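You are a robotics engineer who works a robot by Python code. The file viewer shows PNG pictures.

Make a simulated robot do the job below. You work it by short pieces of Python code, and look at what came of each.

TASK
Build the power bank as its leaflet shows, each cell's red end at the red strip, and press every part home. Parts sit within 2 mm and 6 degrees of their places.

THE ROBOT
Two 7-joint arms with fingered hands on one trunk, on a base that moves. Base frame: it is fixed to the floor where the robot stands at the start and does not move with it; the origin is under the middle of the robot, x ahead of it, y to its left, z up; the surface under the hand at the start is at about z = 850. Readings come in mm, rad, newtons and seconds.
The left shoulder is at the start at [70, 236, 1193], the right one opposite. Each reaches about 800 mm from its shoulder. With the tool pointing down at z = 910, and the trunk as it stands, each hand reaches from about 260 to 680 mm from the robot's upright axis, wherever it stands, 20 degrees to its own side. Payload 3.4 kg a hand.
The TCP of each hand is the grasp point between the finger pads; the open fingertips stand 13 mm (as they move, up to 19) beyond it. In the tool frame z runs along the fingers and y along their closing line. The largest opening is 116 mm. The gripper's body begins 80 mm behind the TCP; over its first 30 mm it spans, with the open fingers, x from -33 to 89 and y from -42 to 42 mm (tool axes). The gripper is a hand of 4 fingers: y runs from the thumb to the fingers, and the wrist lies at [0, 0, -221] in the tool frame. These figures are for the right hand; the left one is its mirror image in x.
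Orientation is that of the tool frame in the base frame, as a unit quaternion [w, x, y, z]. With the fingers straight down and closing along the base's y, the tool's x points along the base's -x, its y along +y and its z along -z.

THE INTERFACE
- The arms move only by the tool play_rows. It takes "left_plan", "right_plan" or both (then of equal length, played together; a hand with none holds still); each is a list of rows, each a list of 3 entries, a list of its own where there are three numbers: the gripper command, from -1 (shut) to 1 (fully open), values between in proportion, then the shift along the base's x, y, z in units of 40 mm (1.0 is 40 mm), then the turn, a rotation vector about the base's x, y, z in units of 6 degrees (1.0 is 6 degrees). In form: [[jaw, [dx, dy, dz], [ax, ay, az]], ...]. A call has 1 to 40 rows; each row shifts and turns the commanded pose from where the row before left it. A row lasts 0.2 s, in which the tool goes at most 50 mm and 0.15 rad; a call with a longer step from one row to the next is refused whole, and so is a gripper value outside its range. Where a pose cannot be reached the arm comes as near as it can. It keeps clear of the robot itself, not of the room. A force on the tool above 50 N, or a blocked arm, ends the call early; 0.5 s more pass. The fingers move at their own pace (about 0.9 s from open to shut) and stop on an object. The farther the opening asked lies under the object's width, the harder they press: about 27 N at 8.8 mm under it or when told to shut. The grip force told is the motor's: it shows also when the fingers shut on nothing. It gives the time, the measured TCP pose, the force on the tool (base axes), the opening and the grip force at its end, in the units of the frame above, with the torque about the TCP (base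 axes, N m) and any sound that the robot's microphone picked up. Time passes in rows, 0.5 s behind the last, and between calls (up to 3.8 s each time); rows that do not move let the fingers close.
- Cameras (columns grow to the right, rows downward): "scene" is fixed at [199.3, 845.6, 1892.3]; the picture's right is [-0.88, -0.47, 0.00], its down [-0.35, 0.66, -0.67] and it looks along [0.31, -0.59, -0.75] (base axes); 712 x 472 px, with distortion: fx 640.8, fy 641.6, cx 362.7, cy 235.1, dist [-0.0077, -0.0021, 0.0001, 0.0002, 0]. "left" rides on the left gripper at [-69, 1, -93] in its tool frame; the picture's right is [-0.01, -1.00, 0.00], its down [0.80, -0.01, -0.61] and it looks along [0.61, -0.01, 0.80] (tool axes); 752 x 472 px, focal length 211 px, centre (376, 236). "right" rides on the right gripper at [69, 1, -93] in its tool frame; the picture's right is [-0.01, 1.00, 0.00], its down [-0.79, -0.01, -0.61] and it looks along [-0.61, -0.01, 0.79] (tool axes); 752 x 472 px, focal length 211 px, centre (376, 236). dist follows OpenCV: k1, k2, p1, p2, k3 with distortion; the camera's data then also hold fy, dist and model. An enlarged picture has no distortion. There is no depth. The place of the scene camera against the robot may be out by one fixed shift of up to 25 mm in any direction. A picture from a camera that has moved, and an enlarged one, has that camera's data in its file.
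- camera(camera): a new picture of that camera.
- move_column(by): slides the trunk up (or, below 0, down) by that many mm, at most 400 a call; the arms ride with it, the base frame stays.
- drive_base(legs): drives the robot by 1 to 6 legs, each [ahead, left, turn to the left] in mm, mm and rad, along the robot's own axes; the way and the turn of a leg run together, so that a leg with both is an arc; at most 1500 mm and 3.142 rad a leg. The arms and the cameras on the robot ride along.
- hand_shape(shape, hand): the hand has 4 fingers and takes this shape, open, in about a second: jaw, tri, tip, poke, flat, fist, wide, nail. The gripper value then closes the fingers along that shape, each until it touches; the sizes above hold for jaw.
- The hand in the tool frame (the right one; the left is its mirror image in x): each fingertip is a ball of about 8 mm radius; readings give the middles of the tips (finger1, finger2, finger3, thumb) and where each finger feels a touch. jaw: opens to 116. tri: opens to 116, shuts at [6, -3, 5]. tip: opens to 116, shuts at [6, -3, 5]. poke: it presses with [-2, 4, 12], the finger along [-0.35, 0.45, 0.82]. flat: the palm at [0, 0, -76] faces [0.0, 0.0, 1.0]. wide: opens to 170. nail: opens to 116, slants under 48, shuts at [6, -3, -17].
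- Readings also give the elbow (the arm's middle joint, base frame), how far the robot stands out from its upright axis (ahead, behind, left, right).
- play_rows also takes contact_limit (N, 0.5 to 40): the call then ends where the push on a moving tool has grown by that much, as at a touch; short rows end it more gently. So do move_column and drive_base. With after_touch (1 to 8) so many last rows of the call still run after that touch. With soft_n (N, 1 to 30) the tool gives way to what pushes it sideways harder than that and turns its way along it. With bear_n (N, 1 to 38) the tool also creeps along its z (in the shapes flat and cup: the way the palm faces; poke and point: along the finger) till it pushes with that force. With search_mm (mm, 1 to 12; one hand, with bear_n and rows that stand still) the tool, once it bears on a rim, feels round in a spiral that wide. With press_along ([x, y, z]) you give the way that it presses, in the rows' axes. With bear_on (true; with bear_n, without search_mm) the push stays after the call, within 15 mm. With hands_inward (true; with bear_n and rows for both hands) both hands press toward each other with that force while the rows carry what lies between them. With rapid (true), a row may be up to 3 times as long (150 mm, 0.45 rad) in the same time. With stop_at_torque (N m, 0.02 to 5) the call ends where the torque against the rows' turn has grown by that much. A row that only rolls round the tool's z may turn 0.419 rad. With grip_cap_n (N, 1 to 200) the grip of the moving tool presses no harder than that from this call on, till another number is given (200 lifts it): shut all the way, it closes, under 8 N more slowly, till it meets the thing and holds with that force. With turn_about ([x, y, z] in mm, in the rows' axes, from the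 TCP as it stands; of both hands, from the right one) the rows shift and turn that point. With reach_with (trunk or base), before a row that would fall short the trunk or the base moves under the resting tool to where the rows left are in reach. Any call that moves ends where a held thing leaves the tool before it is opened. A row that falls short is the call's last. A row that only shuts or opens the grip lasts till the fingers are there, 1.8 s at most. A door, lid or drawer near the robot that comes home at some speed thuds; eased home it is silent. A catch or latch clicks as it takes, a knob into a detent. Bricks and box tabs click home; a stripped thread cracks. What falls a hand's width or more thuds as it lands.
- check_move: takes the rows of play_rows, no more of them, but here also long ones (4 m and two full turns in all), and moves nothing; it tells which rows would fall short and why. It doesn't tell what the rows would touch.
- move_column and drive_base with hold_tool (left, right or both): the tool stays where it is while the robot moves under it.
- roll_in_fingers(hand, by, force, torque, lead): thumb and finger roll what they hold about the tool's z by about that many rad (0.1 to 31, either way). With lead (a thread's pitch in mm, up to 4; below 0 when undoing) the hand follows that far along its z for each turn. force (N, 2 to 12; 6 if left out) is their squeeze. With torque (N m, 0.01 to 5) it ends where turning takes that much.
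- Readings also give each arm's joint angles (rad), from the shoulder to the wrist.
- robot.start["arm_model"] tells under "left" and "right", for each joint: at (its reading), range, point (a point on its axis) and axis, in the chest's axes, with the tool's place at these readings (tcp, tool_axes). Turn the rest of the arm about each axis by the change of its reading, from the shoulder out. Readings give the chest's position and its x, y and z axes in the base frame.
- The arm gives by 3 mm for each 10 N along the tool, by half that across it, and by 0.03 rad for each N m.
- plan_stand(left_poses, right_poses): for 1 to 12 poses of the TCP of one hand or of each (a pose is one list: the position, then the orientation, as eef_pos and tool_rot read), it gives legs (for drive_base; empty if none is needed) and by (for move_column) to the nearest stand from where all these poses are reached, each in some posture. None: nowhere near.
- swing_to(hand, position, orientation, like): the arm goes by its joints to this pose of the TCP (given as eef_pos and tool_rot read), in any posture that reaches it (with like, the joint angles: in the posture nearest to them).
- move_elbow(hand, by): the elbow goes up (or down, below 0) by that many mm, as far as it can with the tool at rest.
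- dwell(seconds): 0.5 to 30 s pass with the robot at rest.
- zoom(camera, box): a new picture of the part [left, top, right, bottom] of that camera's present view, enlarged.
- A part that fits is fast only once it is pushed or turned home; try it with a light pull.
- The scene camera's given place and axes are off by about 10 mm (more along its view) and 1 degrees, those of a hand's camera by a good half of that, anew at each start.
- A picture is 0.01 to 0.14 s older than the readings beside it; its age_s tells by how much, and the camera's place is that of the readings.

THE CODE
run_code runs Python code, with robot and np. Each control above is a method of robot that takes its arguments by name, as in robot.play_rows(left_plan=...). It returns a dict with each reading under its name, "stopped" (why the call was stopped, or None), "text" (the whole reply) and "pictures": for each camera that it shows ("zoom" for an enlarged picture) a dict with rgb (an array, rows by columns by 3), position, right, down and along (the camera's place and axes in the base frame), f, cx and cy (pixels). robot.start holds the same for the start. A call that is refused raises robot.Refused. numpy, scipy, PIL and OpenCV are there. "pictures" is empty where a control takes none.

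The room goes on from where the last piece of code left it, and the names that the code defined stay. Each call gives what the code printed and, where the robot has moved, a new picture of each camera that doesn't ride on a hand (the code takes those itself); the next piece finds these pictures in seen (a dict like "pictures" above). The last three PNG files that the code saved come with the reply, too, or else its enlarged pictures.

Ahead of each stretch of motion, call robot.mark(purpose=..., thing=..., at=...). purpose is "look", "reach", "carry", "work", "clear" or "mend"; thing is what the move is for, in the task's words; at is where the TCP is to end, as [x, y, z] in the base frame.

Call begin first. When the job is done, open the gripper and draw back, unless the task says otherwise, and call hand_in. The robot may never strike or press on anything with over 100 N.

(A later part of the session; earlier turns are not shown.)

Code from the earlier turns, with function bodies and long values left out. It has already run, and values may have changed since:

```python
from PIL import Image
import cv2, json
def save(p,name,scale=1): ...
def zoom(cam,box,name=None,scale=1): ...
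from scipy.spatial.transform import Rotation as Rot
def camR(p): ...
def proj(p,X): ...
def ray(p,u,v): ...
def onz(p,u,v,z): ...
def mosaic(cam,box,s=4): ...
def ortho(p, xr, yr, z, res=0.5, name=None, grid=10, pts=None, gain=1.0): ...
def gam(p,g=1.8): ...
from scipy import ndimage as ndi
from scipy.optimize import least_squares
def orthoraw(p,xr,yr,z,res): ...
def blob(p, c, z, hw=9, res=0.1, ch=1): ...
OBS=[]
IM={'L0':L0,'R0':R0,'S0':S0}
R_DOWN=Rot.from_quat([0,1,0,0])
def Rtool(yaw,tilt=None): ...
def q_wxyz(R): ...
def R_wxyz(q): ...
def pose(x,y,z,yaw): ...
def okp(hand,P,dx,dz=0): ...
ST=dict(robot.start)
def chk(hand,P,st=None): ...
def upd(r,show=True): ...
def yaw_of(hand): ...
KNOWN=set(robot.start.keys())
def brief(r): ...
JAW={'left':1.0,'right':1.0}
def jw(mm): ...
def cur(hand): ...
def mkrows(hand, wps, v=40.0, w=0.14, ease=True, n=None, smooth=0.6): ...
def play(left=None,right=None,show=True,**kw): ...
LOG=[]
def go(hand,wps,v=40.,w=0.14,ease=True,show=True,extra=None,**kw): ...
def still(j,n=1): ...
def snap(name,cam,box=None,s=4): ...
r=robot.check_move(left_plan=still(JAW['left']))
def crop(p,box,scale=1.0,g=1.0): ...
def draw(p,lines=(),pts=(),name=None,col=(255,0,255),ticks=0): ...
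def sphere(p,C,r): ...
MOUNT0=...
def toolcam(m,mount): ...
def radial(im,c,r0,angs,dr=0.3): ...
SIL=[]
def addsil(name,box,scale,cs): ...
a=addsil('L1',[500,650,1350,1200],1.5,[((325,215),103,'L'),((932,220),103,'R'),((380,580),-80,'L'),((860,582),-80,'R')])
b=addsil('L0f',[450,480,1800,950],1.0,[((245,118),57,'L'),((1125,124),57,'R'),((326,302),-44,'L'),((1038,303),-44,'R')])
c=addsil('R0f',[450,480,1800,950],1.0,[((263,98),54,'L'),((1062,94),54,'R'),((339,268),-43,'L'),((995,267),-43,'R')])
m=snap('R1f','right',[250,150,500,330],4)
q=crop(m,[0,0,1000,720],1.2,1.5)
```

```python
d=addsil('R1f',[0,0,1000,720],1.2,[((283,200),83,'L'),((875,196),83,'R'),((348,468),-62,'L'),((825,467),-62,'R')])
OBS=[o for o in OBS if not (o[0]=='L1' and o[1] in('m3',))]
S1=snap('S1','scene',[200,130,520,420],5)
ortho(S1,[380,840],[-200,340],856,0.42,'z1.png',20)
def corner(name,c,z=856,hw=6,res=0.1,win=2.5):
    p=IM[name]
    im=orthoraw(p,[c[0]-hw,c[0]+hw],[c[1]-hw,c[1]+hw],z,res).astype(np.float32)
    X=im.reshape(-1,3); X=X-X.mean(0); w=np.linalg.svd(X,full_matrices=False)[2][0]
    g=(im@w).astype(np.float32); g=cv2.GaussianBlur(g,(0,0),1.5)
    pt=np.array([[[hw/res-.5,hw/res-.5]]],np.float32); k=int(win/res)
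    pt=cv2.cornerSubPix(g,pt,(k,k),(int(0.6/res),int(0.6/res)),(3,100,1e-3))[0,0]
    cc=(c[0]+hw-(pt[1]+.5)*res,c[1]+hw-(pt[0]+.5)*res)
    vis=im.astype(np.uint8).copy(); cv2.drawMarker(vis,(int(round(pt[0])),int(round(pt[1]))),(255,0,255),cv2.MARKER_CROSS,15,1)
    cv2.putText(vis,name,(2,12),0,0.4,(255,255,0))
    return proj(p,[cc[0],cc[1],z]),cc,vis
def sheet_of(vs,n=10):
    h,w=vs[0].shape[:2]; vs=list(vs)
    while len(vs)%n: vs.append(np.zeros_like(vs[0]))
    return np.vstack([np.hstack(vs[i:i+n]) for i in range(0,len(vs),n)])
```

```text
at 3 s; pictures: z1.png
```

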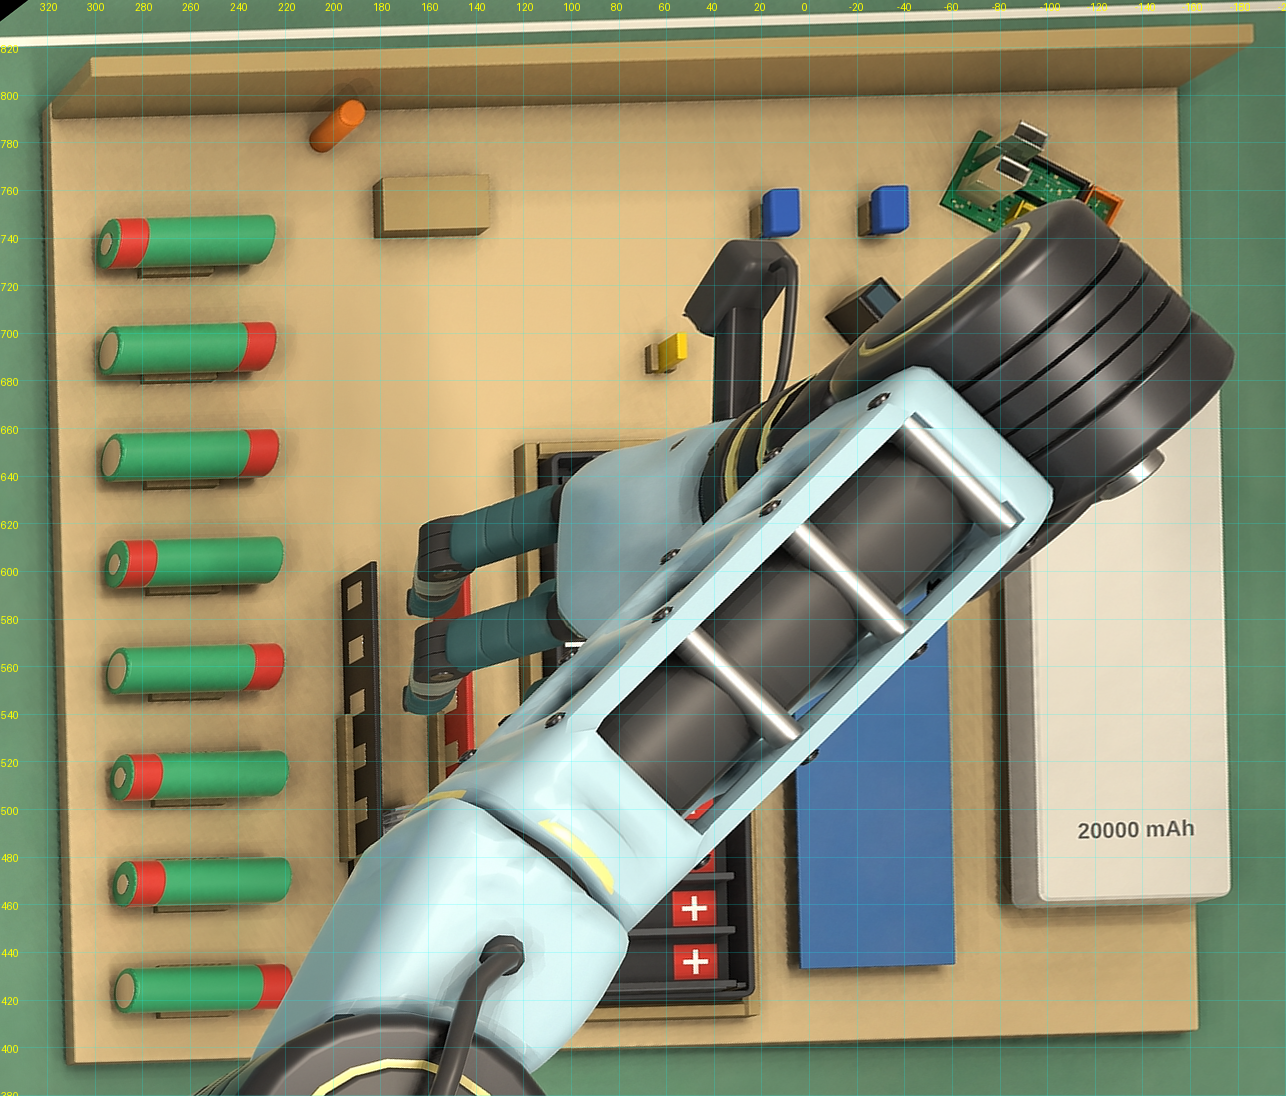

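```python
C=[('shNR','S1',(435,-61)),('shNL','S1',(433.5,3.5)),('shNR','L0',(428,-67)),('shFR','L0',(613.5,-60)),('shFL','L0',(611.5,7)),
   ('shFL','L1',(611.5,-3.5)),('shNR','L1',(419,-81.5)),('shFL','R0',(606,23.5)),('shFR','R0',(608,-42.5)),('shFL','R1',(607,24.5)),('shNL','R1',(426.5,18.5)),('shNR','R1',(428.5,-47.5)),
   ('trNR','S1',(408,-163)),('trNL','S1',(394,309)),('trNL','L0',(388,316.5)),('trNR','L0',(406.5,-170.5)),
   ('trFR','S1',(803,-155)),('trFR','R0',(801,-147)),('trFR','R1',(802,-147.5)),('trFL','S1',(790,318.5)),('trFL','R1',(788.5,330))]
vs=[];NEW=[]
for nm,im,c in C:
    uv,cc,v=corner(im,c); cv2.putText(v,nm,(2,115),0,0.4,(255,255,0)); vs.append(v); NEW.append((im,nm,*uv)); print(nm,im,np.round(cc,2))
for i,c in [(0,(436,47.5)),(1,(458.5,48))]:
    b=blob(S1,c,856,8); print(b); NEW.append(('S1','p%d'%i,*b[0]))
save(sheet_of(vs,7),'z1.png',1.4)
```

```text
shNR S1 [435.   -61.23]
shNL S1 [433.4    3.47]
shNR L0 [428.3  -66.73]
shFR L0 [613.42 -59.64]
shFL L0 [611.05   7.86]
shFL L1 [611.99  -3.43]
shNR L1 [418.82 -82.03]
shFL R0 [606.03  23.89]
shFR R0 [608.15 -42.44]
shFL R1 [606.89  24.43]
shNL R1 [424.24  16.97]
shNR R1 [428.22 -47.95]
trNR S1 [ 407.62 -163.24]
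trNL S1 [393.71 308.65]
trNL L0 [387.66 316.39]
trNR L0 [ 406.49 -170.3 ]
trFR S1 [ 803.05 -154.31]
trFR R0 [ 801.4  -146.83]
trFR R1 [ 802.33 -147.64]
trFL S1 [790.27 318.46]
trFL R1 [788.85 330.85]
(array([1212.31209415,  724.07213855]), (np.float64(436.05743721029086), np.float64(47.807128542152654)), np.float64(36.690000000000005))
(array([1161.71226205,  704.9950452 ]), (np.float64(458.47272065104585), np.float64(48.34702182391852)), np.float64(36.730000000000004))
at 3 s; pictures: z1.png
```

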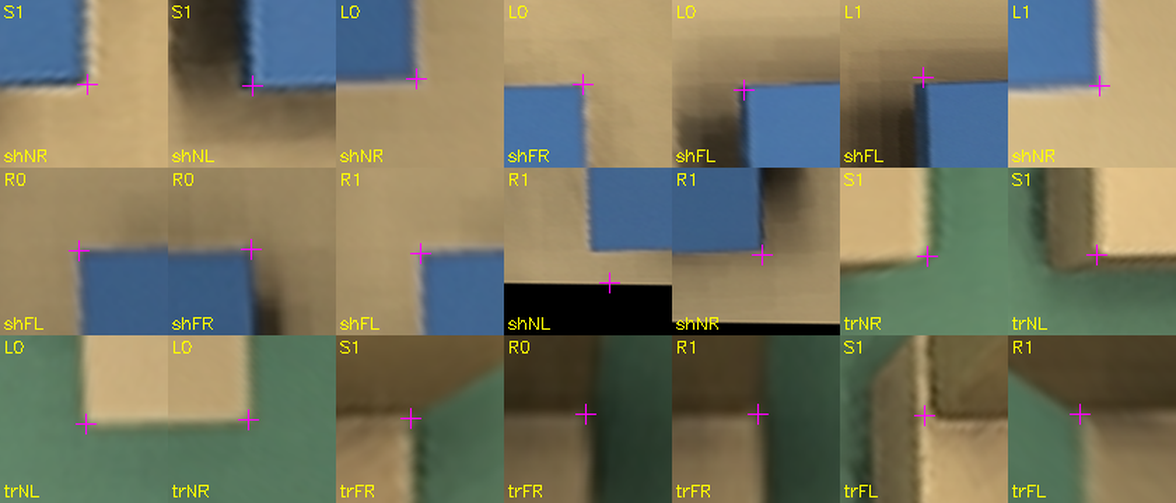

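```python
OBS+=[o for o in NEW if (o[0],o[1]) not in [('L0','shFL'),('L1','shFL'),('R1','shNL')]]
OBS.append(('R1','shNL',*proj(IM['R1'],[426.5,18.4,856])))
CAL={'left':np.zeros(6),'right':np.zeros(6),'scene':np.zeros(6)}
CASE=np.array([513.,76,864,2.0,22.3,23.2])   # centre of cell bays x,y, floor z, yaw deg, pitch, half +/- distance
PTS={}; NOISE={}; FSH=np.array([8.5,0,0])
def caseP(a,b,c=0,C=None):
    C=CASE if C is None else C; t=np.radians(C[3]); a,b,c=np.broadcast_arrays(np.asarray(a,float),np.asarray(b,float),np.asarray(c,float))
    return np.stack([C[0]+a*np.cos(t)-b*np.sin(t),C[1]+a*np.sin(t)+b*np.cos(t),C[2]+c],-1)
def toCase(X):
    t=np.radians(CASE[3]); d=np.asarray(X,float)-CASE[:3]
    return np.stack([d[...,0]*np.cos(t)+d[...,1]*np.sin(t),-d[...,0]*np.sin(t)+d[...,1]*np.cos(t),d[...,2]],-1)
def mount(cam,c=None):
    c=CAL[cam] if c is None else c
    p0,A=MOUNT0[cam]; A=Rot.from_matrix(A.T).as_matrix().T
    return p0+c[:3],Rot.from_rotvec(np.radians(c[3:])).apply(A)
def toolpose(m):
    # tool pose implied by the picture's own camera data
    p0,A=mount(m['cam'],np.zeros(6)); R=Rot.from_matrix(camR(m).T@A); return m['position']-R.apply(p0),R
def fixcam(m,c=None,n=None):
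    q=dict(m); cam=m['cam']; c=CAL[cam] if c is None else c
    if cam=='scene':
        q['position']=m['position']+c[:3]; q['right'],q['down'],q['along']=Rot.from_rotvec(np.radians(c[3:])).apply(camR(m)); return q
    T,R=toolpose(m)
    if n is not None: T=T+n[:3]; R=Rot.from_rotvec(np.radians(n[3:]))*R
    p,A=mount(cam,c); q['position']=T+R.apply(p); q['right'],q['down'],q['along']=R.apply(A); q['T']=T; q['TR']=R
    return q
def V(name): return fixcam(IM[name],n=NOISE.get(name))
def ismark(n): return len(n)==2 and n[0] in 'pm' and n[1].isdigit()
def markP(n,C=None):
    C=CASE if C is None else C
    return caseP((int(n[1])-3.5)*C[4],C[5]*(1 if n[0]=='m' else -1),0,C)
def BA(verbose=True,sn=0.7,sr=0.15,silw=0.5):
    global CASE,FSH
    ims=sorted({o[0] for o in OBS if IM[o[0]]['cam']!='scene'}); pn=sorted({o[1] for o in OBS if not ismark(o[1])})
    for n in pn:
        if n not in PTS:
            o=[o for o in OBS if o[1]==n][0]; PTS[n]=onz(V(o[0]),o[2],o[3],864)
    x0=np.concatenate([CAL['left'],CAL['right'],CAL['scene'],CASE,FSH]+[NOISE.get(i,np.zeros(6)) for i in ims]+[PTS[n] for n in pn])
    byim={}
    for o in OBS: byim.setdefault(o[0],[]).append(o)
    def unpack(x):
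        cal={'left':x[:6],'right':x[6:12],'scene':x[12:18]}; k=27
        nz={i:x[k+6*j:k+6*j+6] for j,i in enumerate(ims)}; k+=6*len(ims)
        return cal,x[18:24],x[24:27],nz,{n:x[k+3*j:k+3*j+3] for j,n in enumerate(pn)}
    def res(x,det=False):
        cal,C,fs,nz,P=unpack(x); r=[];D={}
        for i,os_ in byim.items():
            m=IM[i]; q=fixcam(m,cal[m['cam']],nz.get(i))
            X=np.array([markP(o[1],C) if ismark(o[1]) else P[o[1]] for o in os_]); uv=np.array([o[2:4] for o in os_])
            dist=(X-q['position'])@q['along']
            e=(proj(q,X)-uv)/q['f']*dist[:,None]; D[i]=e
            sg=np.array([0.08 if ismark(o[1]) else 0.25 for o in os_])
            r.append((e/sg[:,None]).ravel())
        es=[]
        for cam,nm,t,dirs in SIL:
            p,A=mount(cam,cal[cam]); dd=dirs@A; dd/=np.linalg.norm(dd,axis=1)[:,None]
            c=t+np.array([0,np.sign(t[1])*fs[1],fs[2]])-p
            e=np.linalg.norm(np.cross(dd,c),axis=1)-fs[0]; es.append(e); r.append(np.tanh(e/1.0)/silw/np.sqrt(len(e))*1.5)
        for cam in ('left','right'): r+= [cal[cam][:3]/6,cal[cam][3:]/0.7]
        r+=[cal['scene'][:3]/20,cal['scene'][3:]/1.0,[(fs[0]-8)/1.0,(fs[1]-(fs[0]-8))/0.3,fs[2]/1.0]]
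        for i in ims: r+=[nz[i][:3]/sn,nz[i][3:]/sr]
        for g in ('sh','tr'):
            z=np.array([P[n][2] for n in pn if n.startswith(g)]); r.append((z-z.mean())/0.1)
        for f_ in EXTRA: r.append(np.atleast_1d(f_(cal,C,nz,P)))
        if det: return D,es
        return np.concatenate(r)
    s=least_squares(res,x0,loss='soft_l1',f_scale=2.0,x_scale=1.0,max_nfev=60)
    cal,CASE,FSH,nz,P=unpack(s.x); CAL.update(cal); NOISE.update(nz); PTS.update(P)
    if verbose:
        sd=np.sqrt(np.diag(np.linalg.pinv(s.jac.T@s.jac)))
        for j,k in enumerate(CAL): print(k,np.round(CAL[k],2),'+-',np.round(sd[6*j:6*j+6],2))
        print('case',np.round(CASE,3),'+-',np.round(sd[18:24],2),'finger',np.round(FSH,2))
        D,es=res(s.x,True)
        for i in D: print(i,len(D[i]),'rms %.3f max %.2f'%(np.sqrt((D[i]**2).mean()),np.abs(D[i]).max()),np.round(nz[i],2) if i in nz else '')
        print('sil',np.round([np.median(e) for e in es],2))
EXTRA=[]
BA()
for n in PTS: print(n,np.round(PTS[n],1))
```

```text
left [ 6.27  2.03 11.92  0.52 -0.32 -0.06] +- [0.41 0.34 1.12 0.13 0.12 0.14]
right [-5.04  2.44  0.52  0.19  0.29 -0.09] +- [0.41 0.36 1.12 0.12 0.12 0.14]
scene [ 3.61 -1.34 -3.52 -0.05  0.34  0.28] +- [3.2  2.3  2.53 0.07 0.09 0.14]
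case [512.109  79.78  861.451   1.917  22.187  22.959] +- [0.46 0.47 1.39 0.13 0.06 0.06] finger [ 7.8  -0.13 -0.26]
L0 20 rms 0.052 max 0.17 [ 0.28 -0.61  0.03 -0.11 -0.08  0.01]
R0 17 rms 0.025 max 0.08 [-0.07 -0.59 -0.38 -0.03 -0.02 -0.04]
S0 2 rms 0.025 max 0.03 
R1 21 rms 0.052 max 0.30 [ 0.08  0.11 -0.26  0.02  0.07  0.02]
L1 10 rms 0.046 max 0.18 [-0.29  1.42  0.67  0.09  0.05 -0.  ]
S1 8 rms 0.067 max 0.14 
sil [-0.06 -0.11  0.22  0.28 -0.23 -0.17 -0.2  -0.28 -0.13 -0.11  0.2   0.03
 -0.05 -0.05  0.22  0.51]
shFL [605.1  20.3 866.6]
shFR [607.3 -43.5 866.6]
shNL [431.6  14.6 866.6]
shNR [433.5 -49.4 866.6]
trFL [785.2 323.8 858.5]
trFR [ 800.5 -145.2  858.5]
trNL [392.8 310.8 858.5]
trNR [ 408.7 -158.2  858.5]
at 3 s; pictures: none, as the robot has not moved
```

```python
def cortho(p,ar,br,c,res=0.1,g=1.6,grid=5,label=None,lines=(),frame=None):
    fr=frame or caseP
    as_=np.arange(ar[1],ar[0],-res)-res/2; bs=np.arange(br[1],br[0],-res)-res/2
    B,A=np.meshgrid(bs,as_); uv=proj(p,fr(A,B,c)).astype(np.float32)-0.5
    im=cv2.remap(p['rgb'],uv[...,0],uv[...,1],cv2.INTER_CUBIC); im=gam(im,g).copy()
    if grid:
        for a in np.arange(np.ceil(ar[0]/grid)*grid,ar[1]+1e-6,grid):
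            v=int(round((ar[1]-a)/res-.5)); cv2.line(im,(0,v),(8,v),(255,255,0)); cv2.putText(im,'%g'%a,(9,v+4),0,0.35,(255,255,0))
            for b in np.arange(np.ceil(br[0]/grid)*grid,br[1]+1e-6,grid):
                u=int(round((br[1]-b)/res-.5)); cv2.circle(im,(u,v),1,(0,255,255),-1)
        for b in np.arange(np.ceil(br[0]/grid)*grid,br[1]+1e-6,grid):
            u=int(round((br[1]-b)/res-.5)); cv2.line(im,(u,0),(u,8),(255,255,0)); cv2.putText(im,'%g'%b,(u-8,19),0,0.35,(255,255,0))
    for L in lines:
        L=np.array(L,float); uv=np.c_[(br[1]-L[:,1])/res-.5,(ar[1]-L[:,0])/res-.5]*16
        cv2.polylines(im,[np.round(uv).astype(np.int32)],False,(255,0,255),1,cv2.LINE_AA,4)
    if label: cv2.putText(im,label,(40,im.shape[0]-8),0,0.5,(255,255,255))
    return im
IM['L1z']=snap('L1z','left',[480,0,660,130],6)
NOISE['L1z']=NOISE['L1']
snap('R1z','right',[470,90,600,205],6); NOISE['R1z']=NOISE['R1']
save(np.vstack([cortho(V(k),[60,100],[-60,60],9,0.1,label=k+' c=9') for k in ('L1z','R1z','L0')]),'z1.png')
for k in ('L0','L1','R0','R1','S1'): print(k,np.round(toCase(V(k)['position']),1))
```

```text
L0 [ 59.8 161.7 303.4]
L1 [ 89.6 118.1 171.1]
R0 [ -20.  -171.8  330.1]
R1 [ -29.1 -206.8  315.8]
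S1 [-283.5  774.4 1027.3]
at 3 s; pictures: z1.png
```

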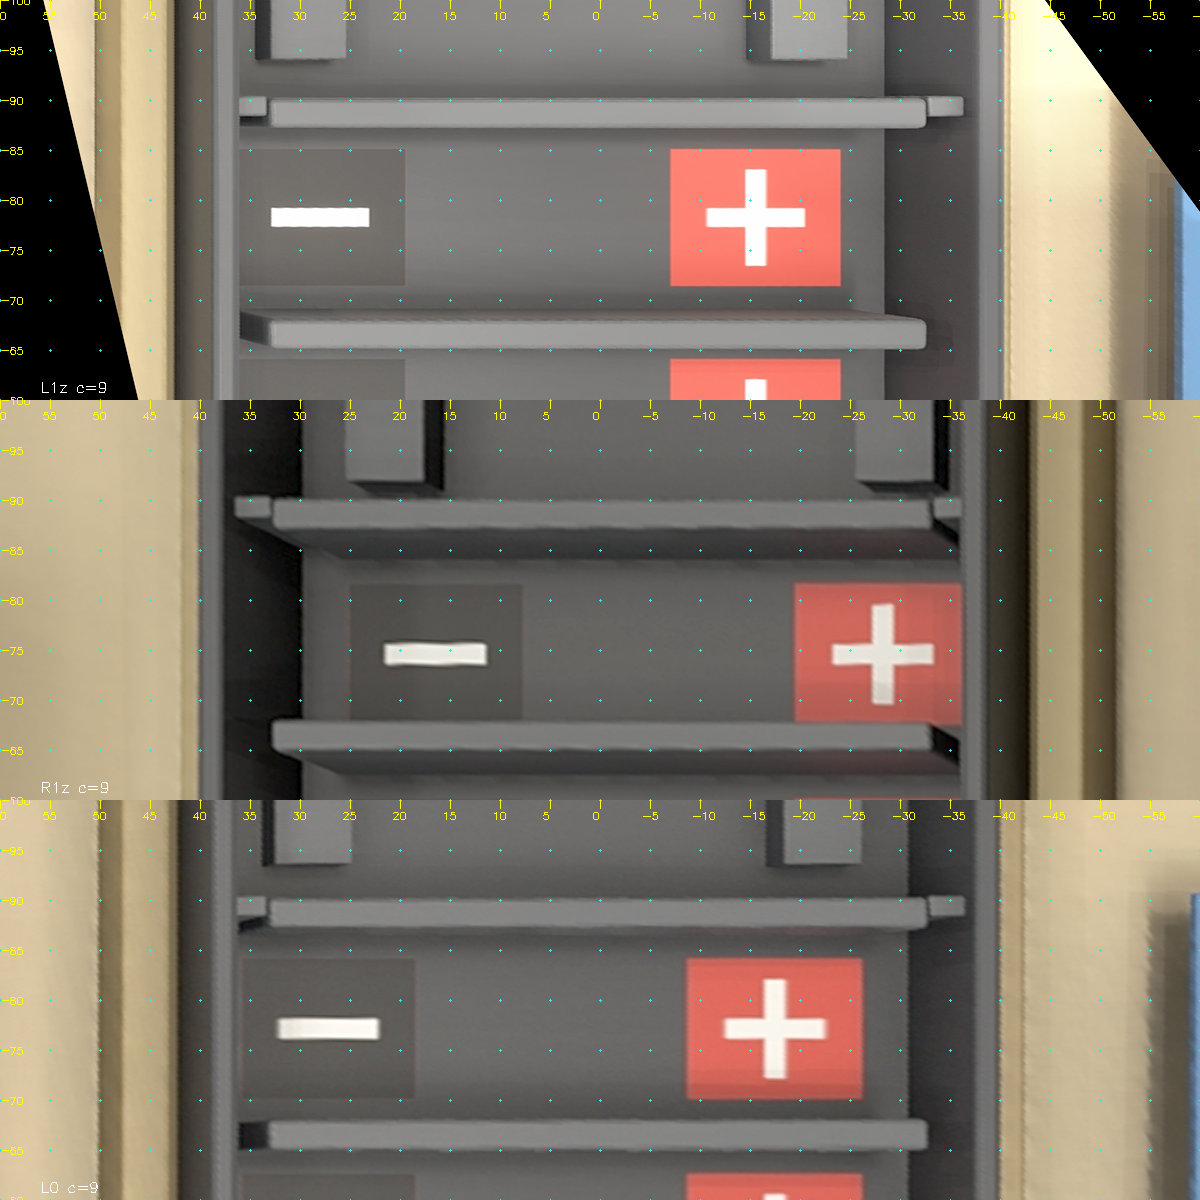

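```python
snap('L1s','left',[340,40,470,290],6); NOISE['L1s']=NOISE['L1']
snap('R1s','right',[550,0,730,180],6); NOISE['R1s']=NOISE['R1']
cz=15
save(np.hstack([np.vstack([cortho(V(k),ar,[72,132],cz,0.14,label=k+' c=%g'%cz) for ar in ([65,100],[-25,5],[-105,-70])]) for k in ('L1s','L0','R1s')]),'z1.png')
```

```text
at 3 s; pictures: z1.png
```

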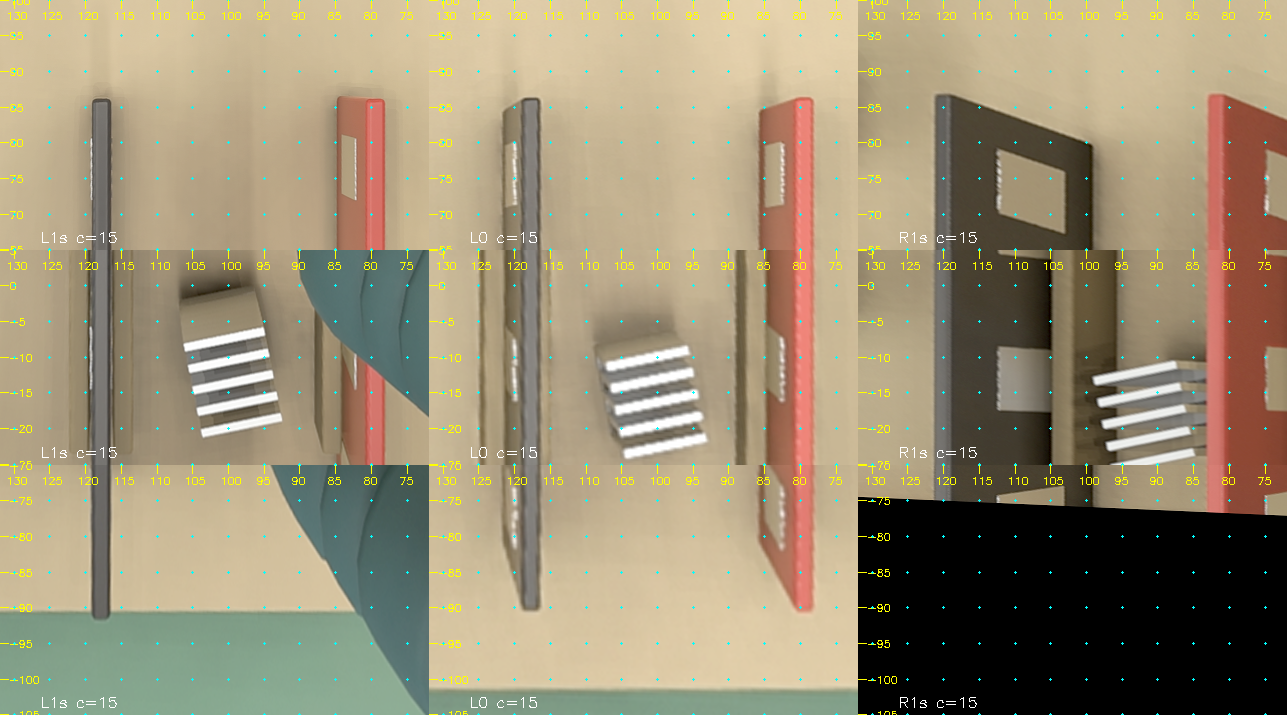

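```python
EST={}
q=V('L1'); EST['left']=(q['T'].copy(),q['TR']); q=V('R1'); EST['right']=(q['T'].copy(),q['TR'])
def cur(hand): return EST[hand][0].copy(),EST[hand][1]
def ypr(R): return (R*R_DOWN.inv()).as_euler('ZYX',degrees=True)
def play(left=None,right=None,show=True,**kw):
    a={}
    if left and right:
        while len(left)<len(right): left=left+[[left[-1][0],[0,0,0],[0,0,0]]]
        while len(right)<len(left): right=right+[[right[-1][0],[0,0,0],[0,0,0]]]
    if left: a['left_plan']=left
    if right: a['right_plan']=right
    r=robot.play_rows(**a,**kw); LOG.append((a,kw,r.get('text')))
    upd(r,show)
    for h,rows in (('left',left),('right',right)):
        if not rows: continue
        JAW[h]=rows[-1][0]
        p,R=cur(h)
        for w in rows: p=p+np.array(w[1])*40; R=Rot.from_rotvec(np.radians(np.array(w[2],float)*6))*R
        rp=np.array(r[h+'_eef_pos']); rR=R_wxyz(r[h+'_tool_rot'])
        if r.get('stopped') or np.linalg.norm(rp-p)>4 or 'bear_n' in kw or 'soft_n' in kw: p,R=rp,rR
        EST[h]=(p,R)
        if show: print('  est',h,np.round(p,1),'case',np.round(toCase(p),1),'reading in case',np.round(toCase(rp),1))
    return r
KNOWN|={"left joints allow a turn about the tool's z of ","right joints allow a turn about the tool's z of "}
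print(np.round(toCase(EST['left'][0]),1),np.round(ypr(EST['left'][1]),2))
ACTIVE=['left']
YC=CASE[3]
G=caseP(-16,117.8,18.8)
robot.mark(purpose='reach',thing='black strip',at=G.tolist())
go('left',[(G+[0,0,28],YC,jw(16)),(G,YC,jw(16))],v=22,extra=still(jw(16)))
print(ST['left_fingertips'])
m=snap('L2','left',[250,0,752,330],4); save(gam(m,1.3),'l.png',0.65)
```

```text
[ 26.5 119.2  90.3] [-2.03  0.17 -0.16]
t=4.6 stopped=None
  left pos [490.3, 197.8, 880.1] ypr [ 1.72 -0.23  0.23] F [0.1, -0.4, 1.0] M [0.0, -0.01, 0.0] open 16.4 grip 0.1 elbow [271.3, 414.6, 1132.7]
  * left joints allow a turn about the tool's z of : [2.269, -3.665]
  est left [492.2 197.  880.3] case [-16.  117.8  18.8] reading in case [-17.8 118.7  18.6]
[[-18.8, 16.4, 3.2], [19.3, 15.9, 4.9], [18.3, -16.2, 4.1], [-18.7, -15.3, 5.0]]
at 5 s; pictures: scene, l.png
```

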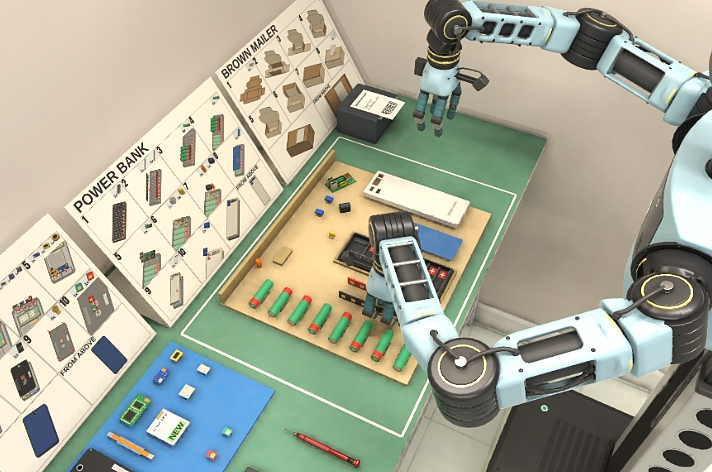

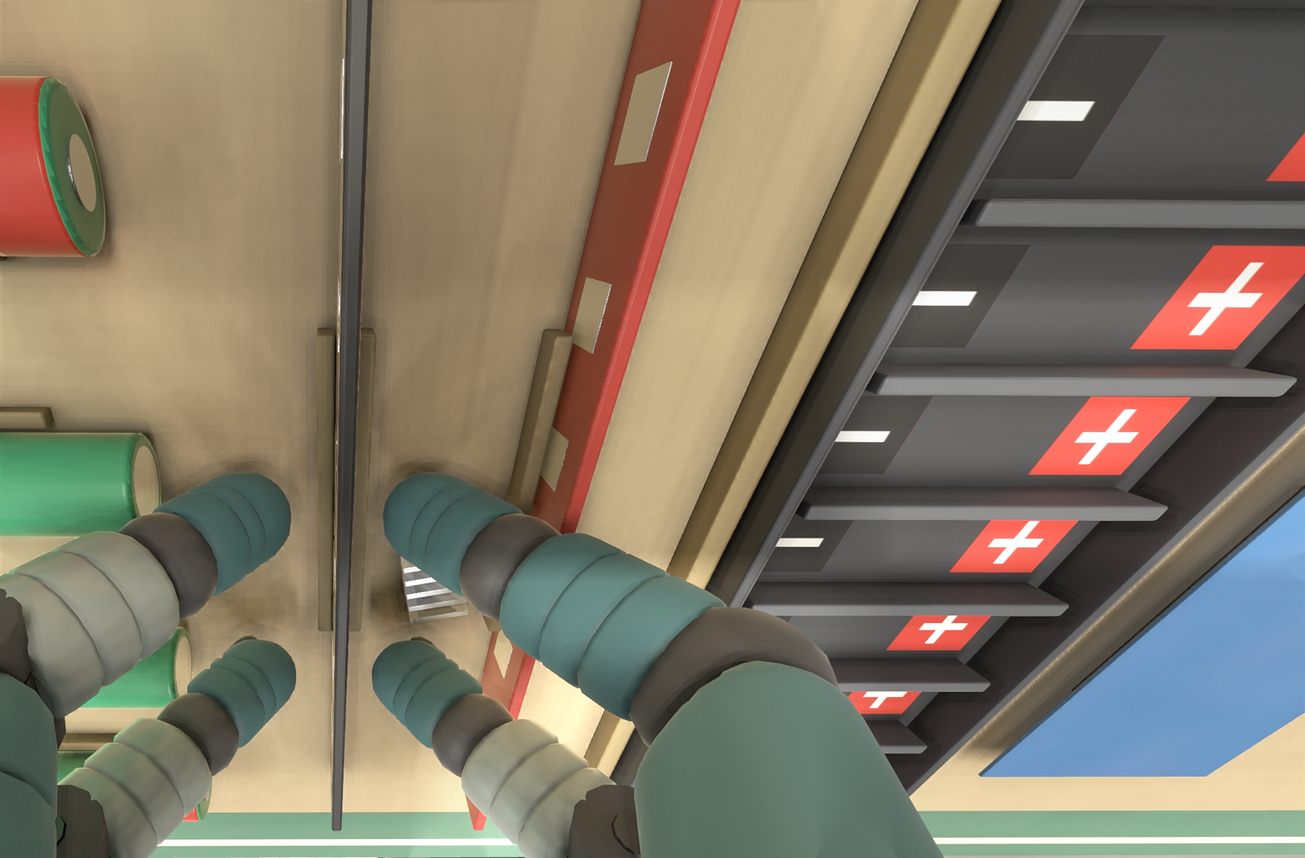

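```python
def addmarks(name,names=None,tol=0.12,pr=True):
    global OBS
    OBS=[o for o in OBS if not(o[0]==name and ismark(o[1]))]
    q=V(name); H,W=q['rgb'].shape[:2]; out=[]
    for n in names or [a+str(i) for a in 'pm' for i in range(8)]:
        X=markP(n); uv=proj(q,X+np.array([[6,6,0],[6,-6,0],[-6,6,0],[-6,-6,0]]))
        if (X-q['position'])@q['along']<20 or uv.min()<0 or (uv[:,0]>W).any() or (uv[:,1]>H).any(): continue
        b=blob(q,X[:2],X[2],7.5)
        if b is None: continue
        rel=b[2]/(37.5 if n[0]=='p' else 20.6)
        ok=abs(rel-1)<tol and np.linalg.norm(np.array(b[1])-X[:2])<4
        out.append('%s%s(%.2f %s)'%(n,'' if ok else 'X',rel,np.round(np.array(b[1])-X[:2],1)))
        if ok: OBS.append((name,n,*b[0]))
    if pr: print(name,' '.join(out))
def addcorner(name,n,show=None):
    global OBS
    q=V(name); X=PTS[n]; IM['_t']=q; uv,cc,v=corner('_t',X[:2],X[2]); OBS=[o for o in OBS if (o[0],o[1])!=(name,n)]+[(name,n,*uv)]
    print(n,np.round(np.array(cc)-X[:2],2)); return v
addmarks('L2'); v=addcorner('L2','shNR')
OBS=[o for o in OBS if (o[0],o[1]) not in [('L2','p2'),('L2','p1')]]
BA()
q=V('L2'); print('vision',np.round(toCase(q['T']),2),np.round(ypr(q['TR']),2),'camdata',np.round(toCase(toolpose(IM['L2'])[0]),2),'reading',np.round(toCase(IM['L2']['tcp']),2))
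q1=V('L1'); print('L1 vision',np.round(toCase(q1['T']),2))
save(np.hstack([cortho(q,[-100,60],[100,135],17.2,0.2,label='c=17.2'),cortho(q,[-100,60],[-50,50],8.7,0.2,label='c=8.7')]),'z1.png',1.3)
```

```text
L2 p1X(0.79 [-0.5  0.3]) p2(0.91 [-0.3  0.3]) p3(1.04 [0.  0.2]) p4(1.04 [-0.2  0.2]) m2X(1.52 [ 5.1 -5.7]) m3X(0.88 [ 0.1 -0.5]) m4X(0.87 [-0.1 -0.6]) m5(0.88 [-0.3 -0.5]) m6X(0.85 [-0.4 -0.6])
shNR [0.52 0.75]
left [ 6.28  2.21 11.88  0.59 -0.34 -0.1 ] +- [0.4  0.32 1.12 0.12 0.11 0.14]
right [-5.06  2.44  0.55  0.2   0.28 -0.1 ] +- [0.41 0.36 1.12 0.12 0.12 0.14]
scene [ 3.61 -1.79 -4.14 -0.06  0.33  0.29] +- [3.05 2.08 2.39 0.07 0.09 0.13]
case [512.123  79.474 861.474   1.923  22.177  22.946] +- [0.42 0.42 1.29 0.13 0.05 0.05] finger [ 7.79 -0.14 -0.26]
L0 20 rms 0.061 max 0.19 [ 0.2  -0.93 -0.17 -0.06 -0.08 -0.02]
R0 17 rms 0.029 max 0.09 [-0.06 -0.72 -0.42 -0.03 -0.02 -0.04]
S0 2 rms 0.026 max 0.03 
R1 21 rms 0.064 max 0.39 [ 0.09 -0.04 -0.3   0.02  0.07  0.03]
L1 10 rms 0.053 max 0.18 [-0.35  1.07  0.48  0.12  0.07 -0.03]
S1 8 rms 0.067 max 0.15 
L2 4 rms 0.160 max 0.41 [ 0.11  0.67  0.44 -0.06 -0.03  0.07]
sil [-0.1  -0.08  0.21  0.29 -0.24 -0.15 -0.19 -0.31 -0.15 -0.07  0.2   0.06
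 -0.06 -0.04  0.21  0.53]
vision [-17.7  119.41  17.81] [ 1.67 -0.32  0.05] camdata [-17.83 118.75  17.38] reading [-17.84 118.99  18.63]
L1 vision [ 26.45 119.12  90.04]
at 5 s; pictures: z1.png
```

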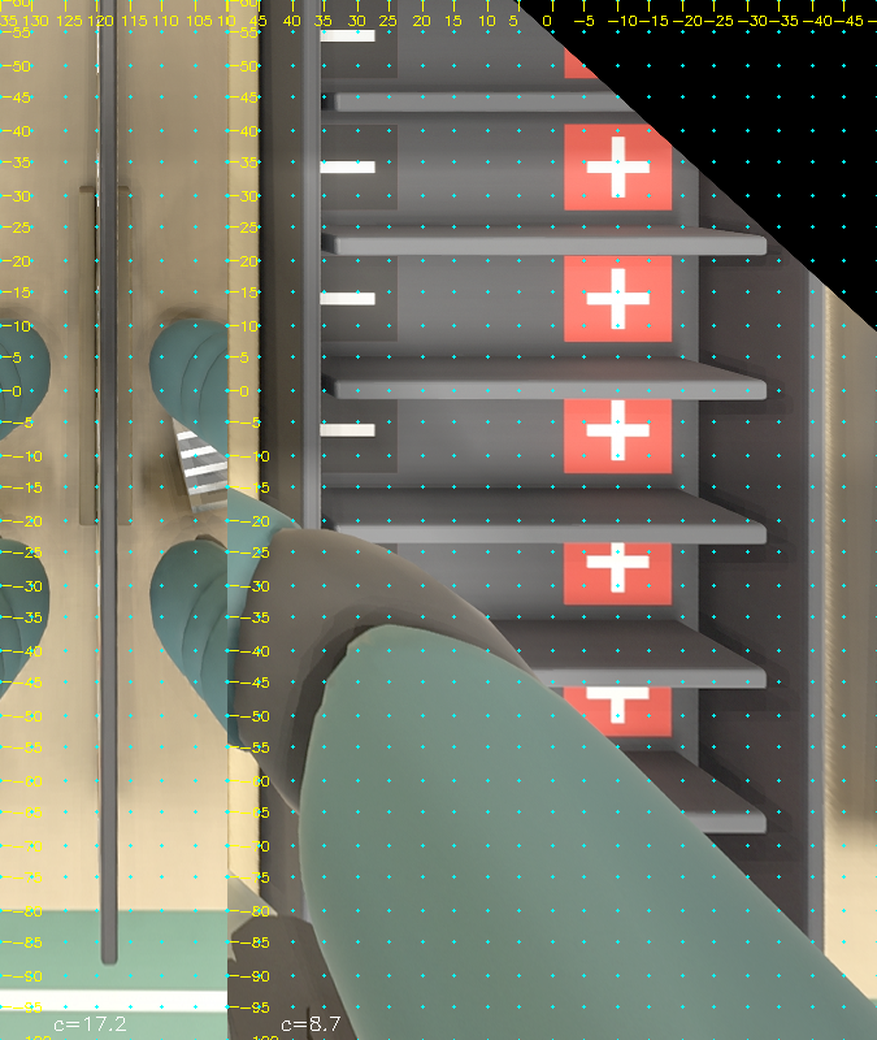

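```python
OBS=[o for o in OBS if (o[0],o[1]) not in [('L2','m5')]]
def setest(hand,name):
    q=V(name); EST[hand]=(q['T'].copy(),q['TR'])
setest('left','L2')
G=caseP(-17.5,117.9,18.4)
robot.mark(purpose='reach',thing='black strip',at=G.tolist())
go('left',[(G,YC,jw(9))],v=2,extra=still(-1,2))
print(ST['left_fingertips'])
robot.mark(purpose='carry',thing='black strip',at=caseP(-16,34.75,36).tolist())
H=caseP(-16,34.75,37)
go('left',[(G+[0,0,26],None,None),(H+[0,0,8],YC,None),(H,YC,None)],v=18,extra=still(-1,1))
print(ST['left_fingertips'])
m=snap('L3','left',[200,0,600,330],5); save(gam(m,1.4),'l.png',0.6)
m=snap('R3','right',[470,0,700,210],6); NOISE['R3']=NOISE['R1']; save(gam(m,1.4),'r.png',0.8)
```

```text
t=5.9 stopped=None
  left pos [492.4, 196.8, 879.2] ypr [ 2.29  0.46 -0.11] F [-0.5, 1.5, -0.3] M [0.03, 0.06, 0.0] open 10.8 grip 26.5 elbow [273.9, 410.5, 1133.4]
  * left_mean force : [0.39, 0.41, 0.09]
  * left_touch : [[-18.7, 1.4, 2.0], [19.3, 1.8, 1.9], [19.5, -2.9, 0.9], [-19.3, -2.3, 1.2]]
  * right_mean force : [0.15, 0.14, 0.1]
  * left joints allow a turn about the tool's z of : [2.269, -3.665]
  est left [490.7 196.7 879.9] case [-17.5 117.9  18.4] reading in case [-15.8 117.9  17.7]
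[[-19.3, 4.9, 1.4], [19.7, 5.9, 0.9], [19.3, -6.5, 2.4], [-19.2, -7.7, 0.9]]
t=8.1 stopped=None
  left pos [495.8, 113.2, 899.4] ypr [2.18 0.46 0.01] F [0.9, 0.1, 0.4] M [0.01, -0.01, -0.01] open 10.8 grip 27.3 elbow [307.3, 357.0, 1127.5]
  * left_touch : [[-18.9, 0.7, 2.5], [18.8, 0.9, 1.5], [19.4, -1.4, 1.2], [-18.4, -1.8, 1.4]]
  * left joints allow a turn about the tool's z of : [2.443, -3.665]
  est left [495.  113.7 898.5] case [-16.   34.8  37. ] reading in case [-15.2  34.3  37.9]
[[-19.3, 4.9, 1.4], [19.7, 5.9, 0.9], [19.3, -6.5, 2.4], [-19.2, -7.7, 0.9]]
at 8 s; pictures: scene, l.png, r.png
```

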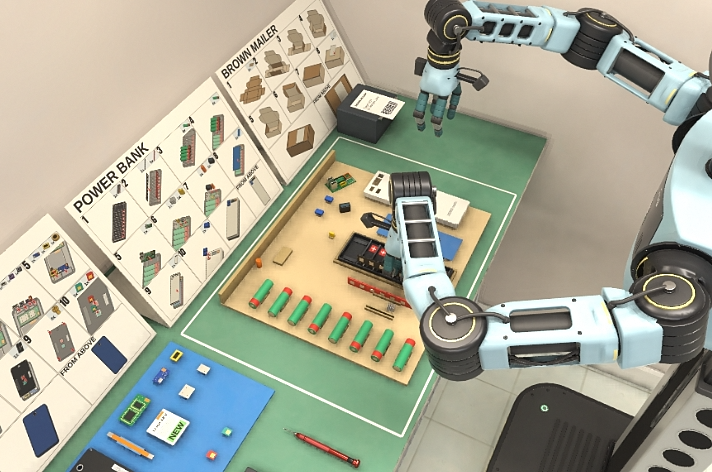

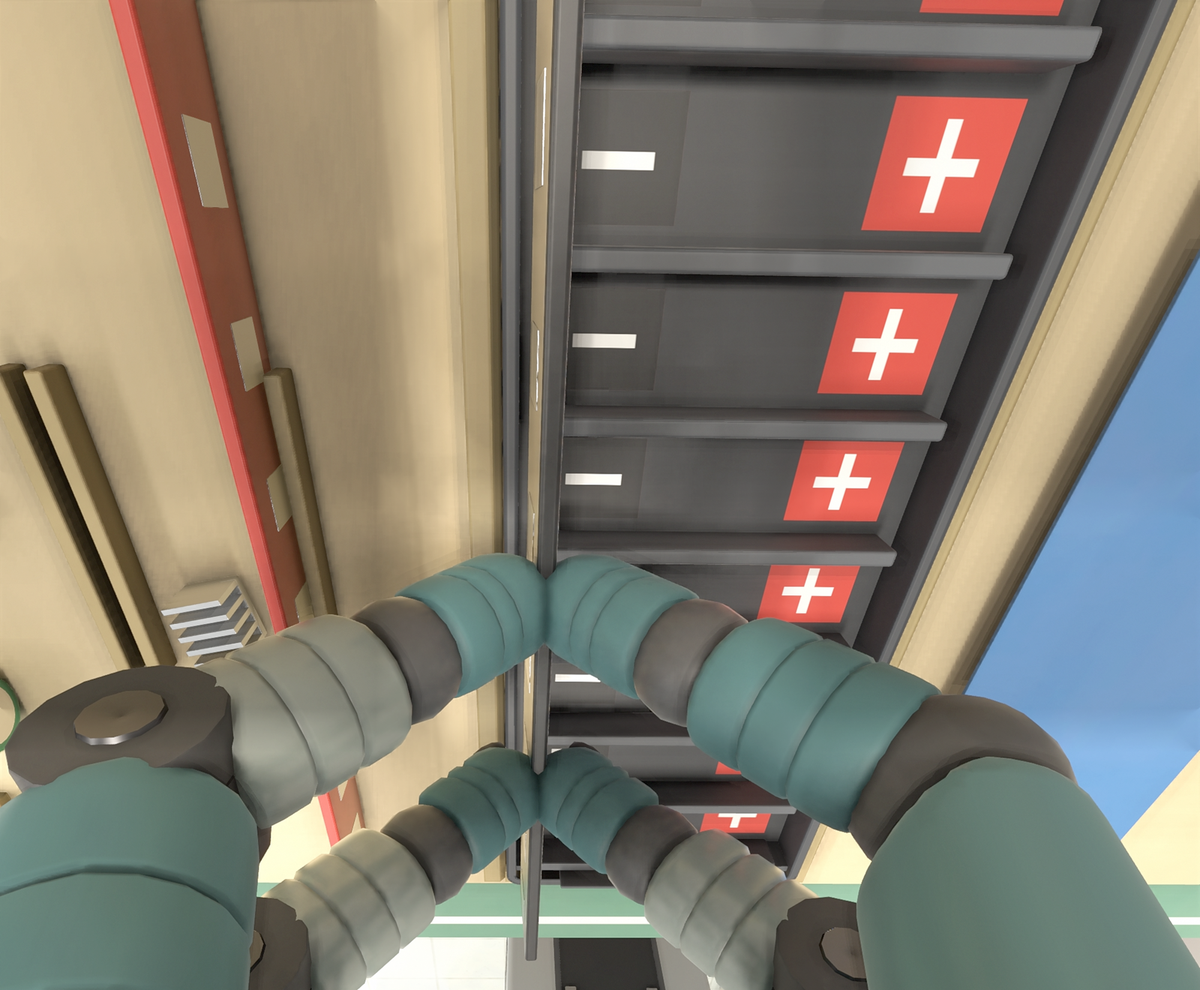

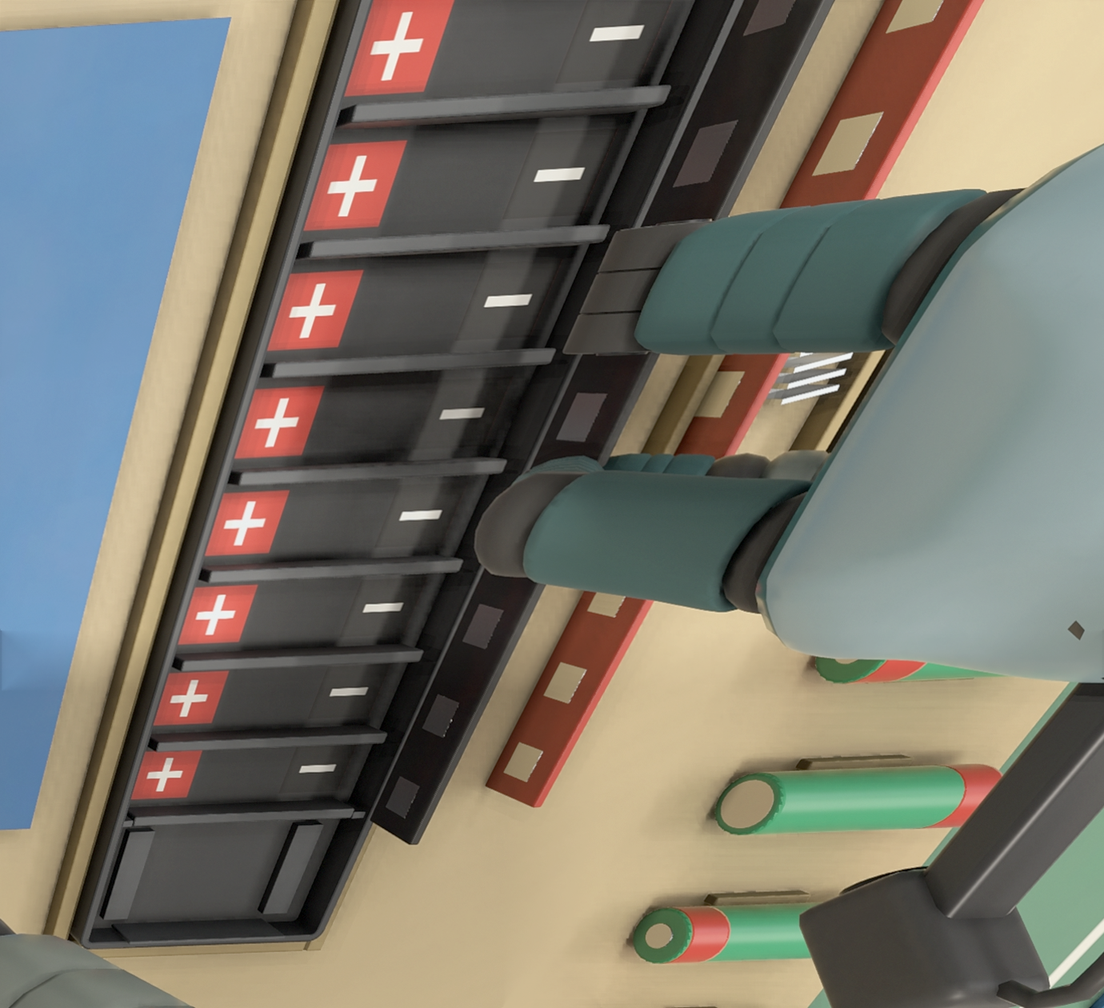

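```python
def addmarks(name,names=None,pr=True,lo=0.955,hi=1.1):
    global OBS
    OBS=[o for o in OBS if not(o[0]==name and ismark(o[1]))]
    q=V(name); H,W=q['rgb'].shape[:2]; out=[]
    for n in names or [a+str(i) for a in 'pm' for i in range(8)]:
        X=markP(n); uv=proj(q,X+np.array([[6,6,0],[6,-6,0],[-6,6,0],[-6,-6,0]]))
        if (X-q['position'])@q['along']<20 or uv.min()<0 or (uv[:,0]>W).any() or (uv[:,1]>H).any(): continue
        b=blob(q,X[:2],X[2],7.5)
        if b is None: continue
        rel=b[2]/(37.5 if n[0]=='p' else 20.6)
        ok=lo<rel<hi and np.linalg.norm(np.array(b[1])-X[:2])<4
        out.append('%s%s(%.2f %s)'%(n,'' if ok else 'X',rel,np.round(np.array(b[1])-X[:2],1)))
        if ok: OBS.append((name,n,*b[0]))
    if pr: print(name,' '.join(out))
def pnp(name,sn=1.0,sr=0.15,pr=True):
    os_=[o for o in OBS if o[0]==name]; m=IM[name]
    X=np.array([markP(o[1]) if ismark(o[1]) else PTS[o[1]] for o in os_]); uv=np.array([o[2:4] for o in os_])
    def f(n,d=False):
        q=fixcam(m,n=n); e=(proj(q,X)-uv)/q['f']*((X-q['position'])@q['along'])[:,None]
        if d: return e
        return np.r_[e.ravel()/0.08,n[:3]/sn,n[3:]/sr]
    s=least_squares(f,NOISE.get(name,np.zeros(6)),loss='soft_l1',f_scale=2); NOISE[name]=s.x; q=V(name)
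    if pr: print(name,'n',len(X),'rms %.3f'%np.sqrt((f(s.x,1)**2).mean()),'vision',np.round(toCase(q['T']),2),np.round(ypr(q['TR']),2),'camdata',np.round(toCase(toolpose(m)[0]),2),'reading',np.round(toCase(m['tcp']),2))
    return q
addmarks('L3'); addmarks('R3'); pnp('L3'); pnp('R3')
def boxlines(C,R,size):
    s=np.array(size)/2; out=[]
    for ax in range(3):
        o=[k for k in range(3) if k!=ax]
        for u in (-1,1):
            for v in (-1,1):
                a=np.zeros(3);a[o[0]]=u;a[o[1]]=v;b=a.copy();a[ax]=-1;b[ax]=1
                out.append(C+R.apply(np.linspace(a*s,b*s,12)))
    return out
def Rz(d): return Rot.from_euler('z',d,degrees=True)
SS=[175.3,2.5,20]
Ls=boxlines(caseP(0,34.75,25.8),Rz(CASE[3]),SS)
q=crop(V('L3'),[700,0,1100,1650],0.7,1.7); a=draw(q,Ls,ticks=50)
q=crop(V('R3'),[400,650,800,1100],2.5,2.0); b=draw(q,Ls,ticks=50)
save(a,'z1.png'); save(b,'z2.png')
```

```text
L3 p0X(0.64 [-1.7  0.2]) p3(1.01 [-0.5  0.2]) p4(1.01 [-0.5  0.2]) p5(1.00 [-0.5  0.2]) p6(0.99 [-0.5  0.2]) m1X(1.98 [ 3.  -0.4]) m2X(0.87 [-0.4  0.8]) m4(0.97 [-0.5  0.1]) m5X(0.87 [-0.5 -0.4]) m6X(0.90 [-0.5 -0.1])
R3 p0(1.00 [ 0.1 -0.1]) p1(1.01 [ 0.1 -0.1]) p2(1.00 [ 0.1 -0.1]) p3(1.00 [ 0.1 -0.1]) p4(1.02 [ 0.  -0.2]) p5(1.02 [ 0.  -0.2]) p6(1.01 [ 0.1 -0.1]) p7(1.01 [ 0.1 -0.1]) m1(0.97 [ 0.1 -0. ]) m2(0.98 [ 0.1 -0.1]) m3X(0.80 [ 0.1 -0.9]) m4X(0.95 [ 0.  -0.3]) m5X(0.93 [ 0.  -0.5]) m6(0.97 [ 0.1 -0.4]) m7(0.97 [ 0.1 -0.3])
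L3 n 5 rms 0.033 vision [-15.14  33.52  36.91] [ 2.19  0.35 -0.07] camdata [-15.62  33.67  36.78] reading [-15.18  34.25  37.93]
R3 n 12 rms 0.046 vision [  34.01 -212.22  223.53] [-0.02  0.12 -0.04] camdata [  34.12 -212.24  223.71] reading [  33.57 -212.22  223.53]
at 8 s; pictures: z1.png, z2.png
```

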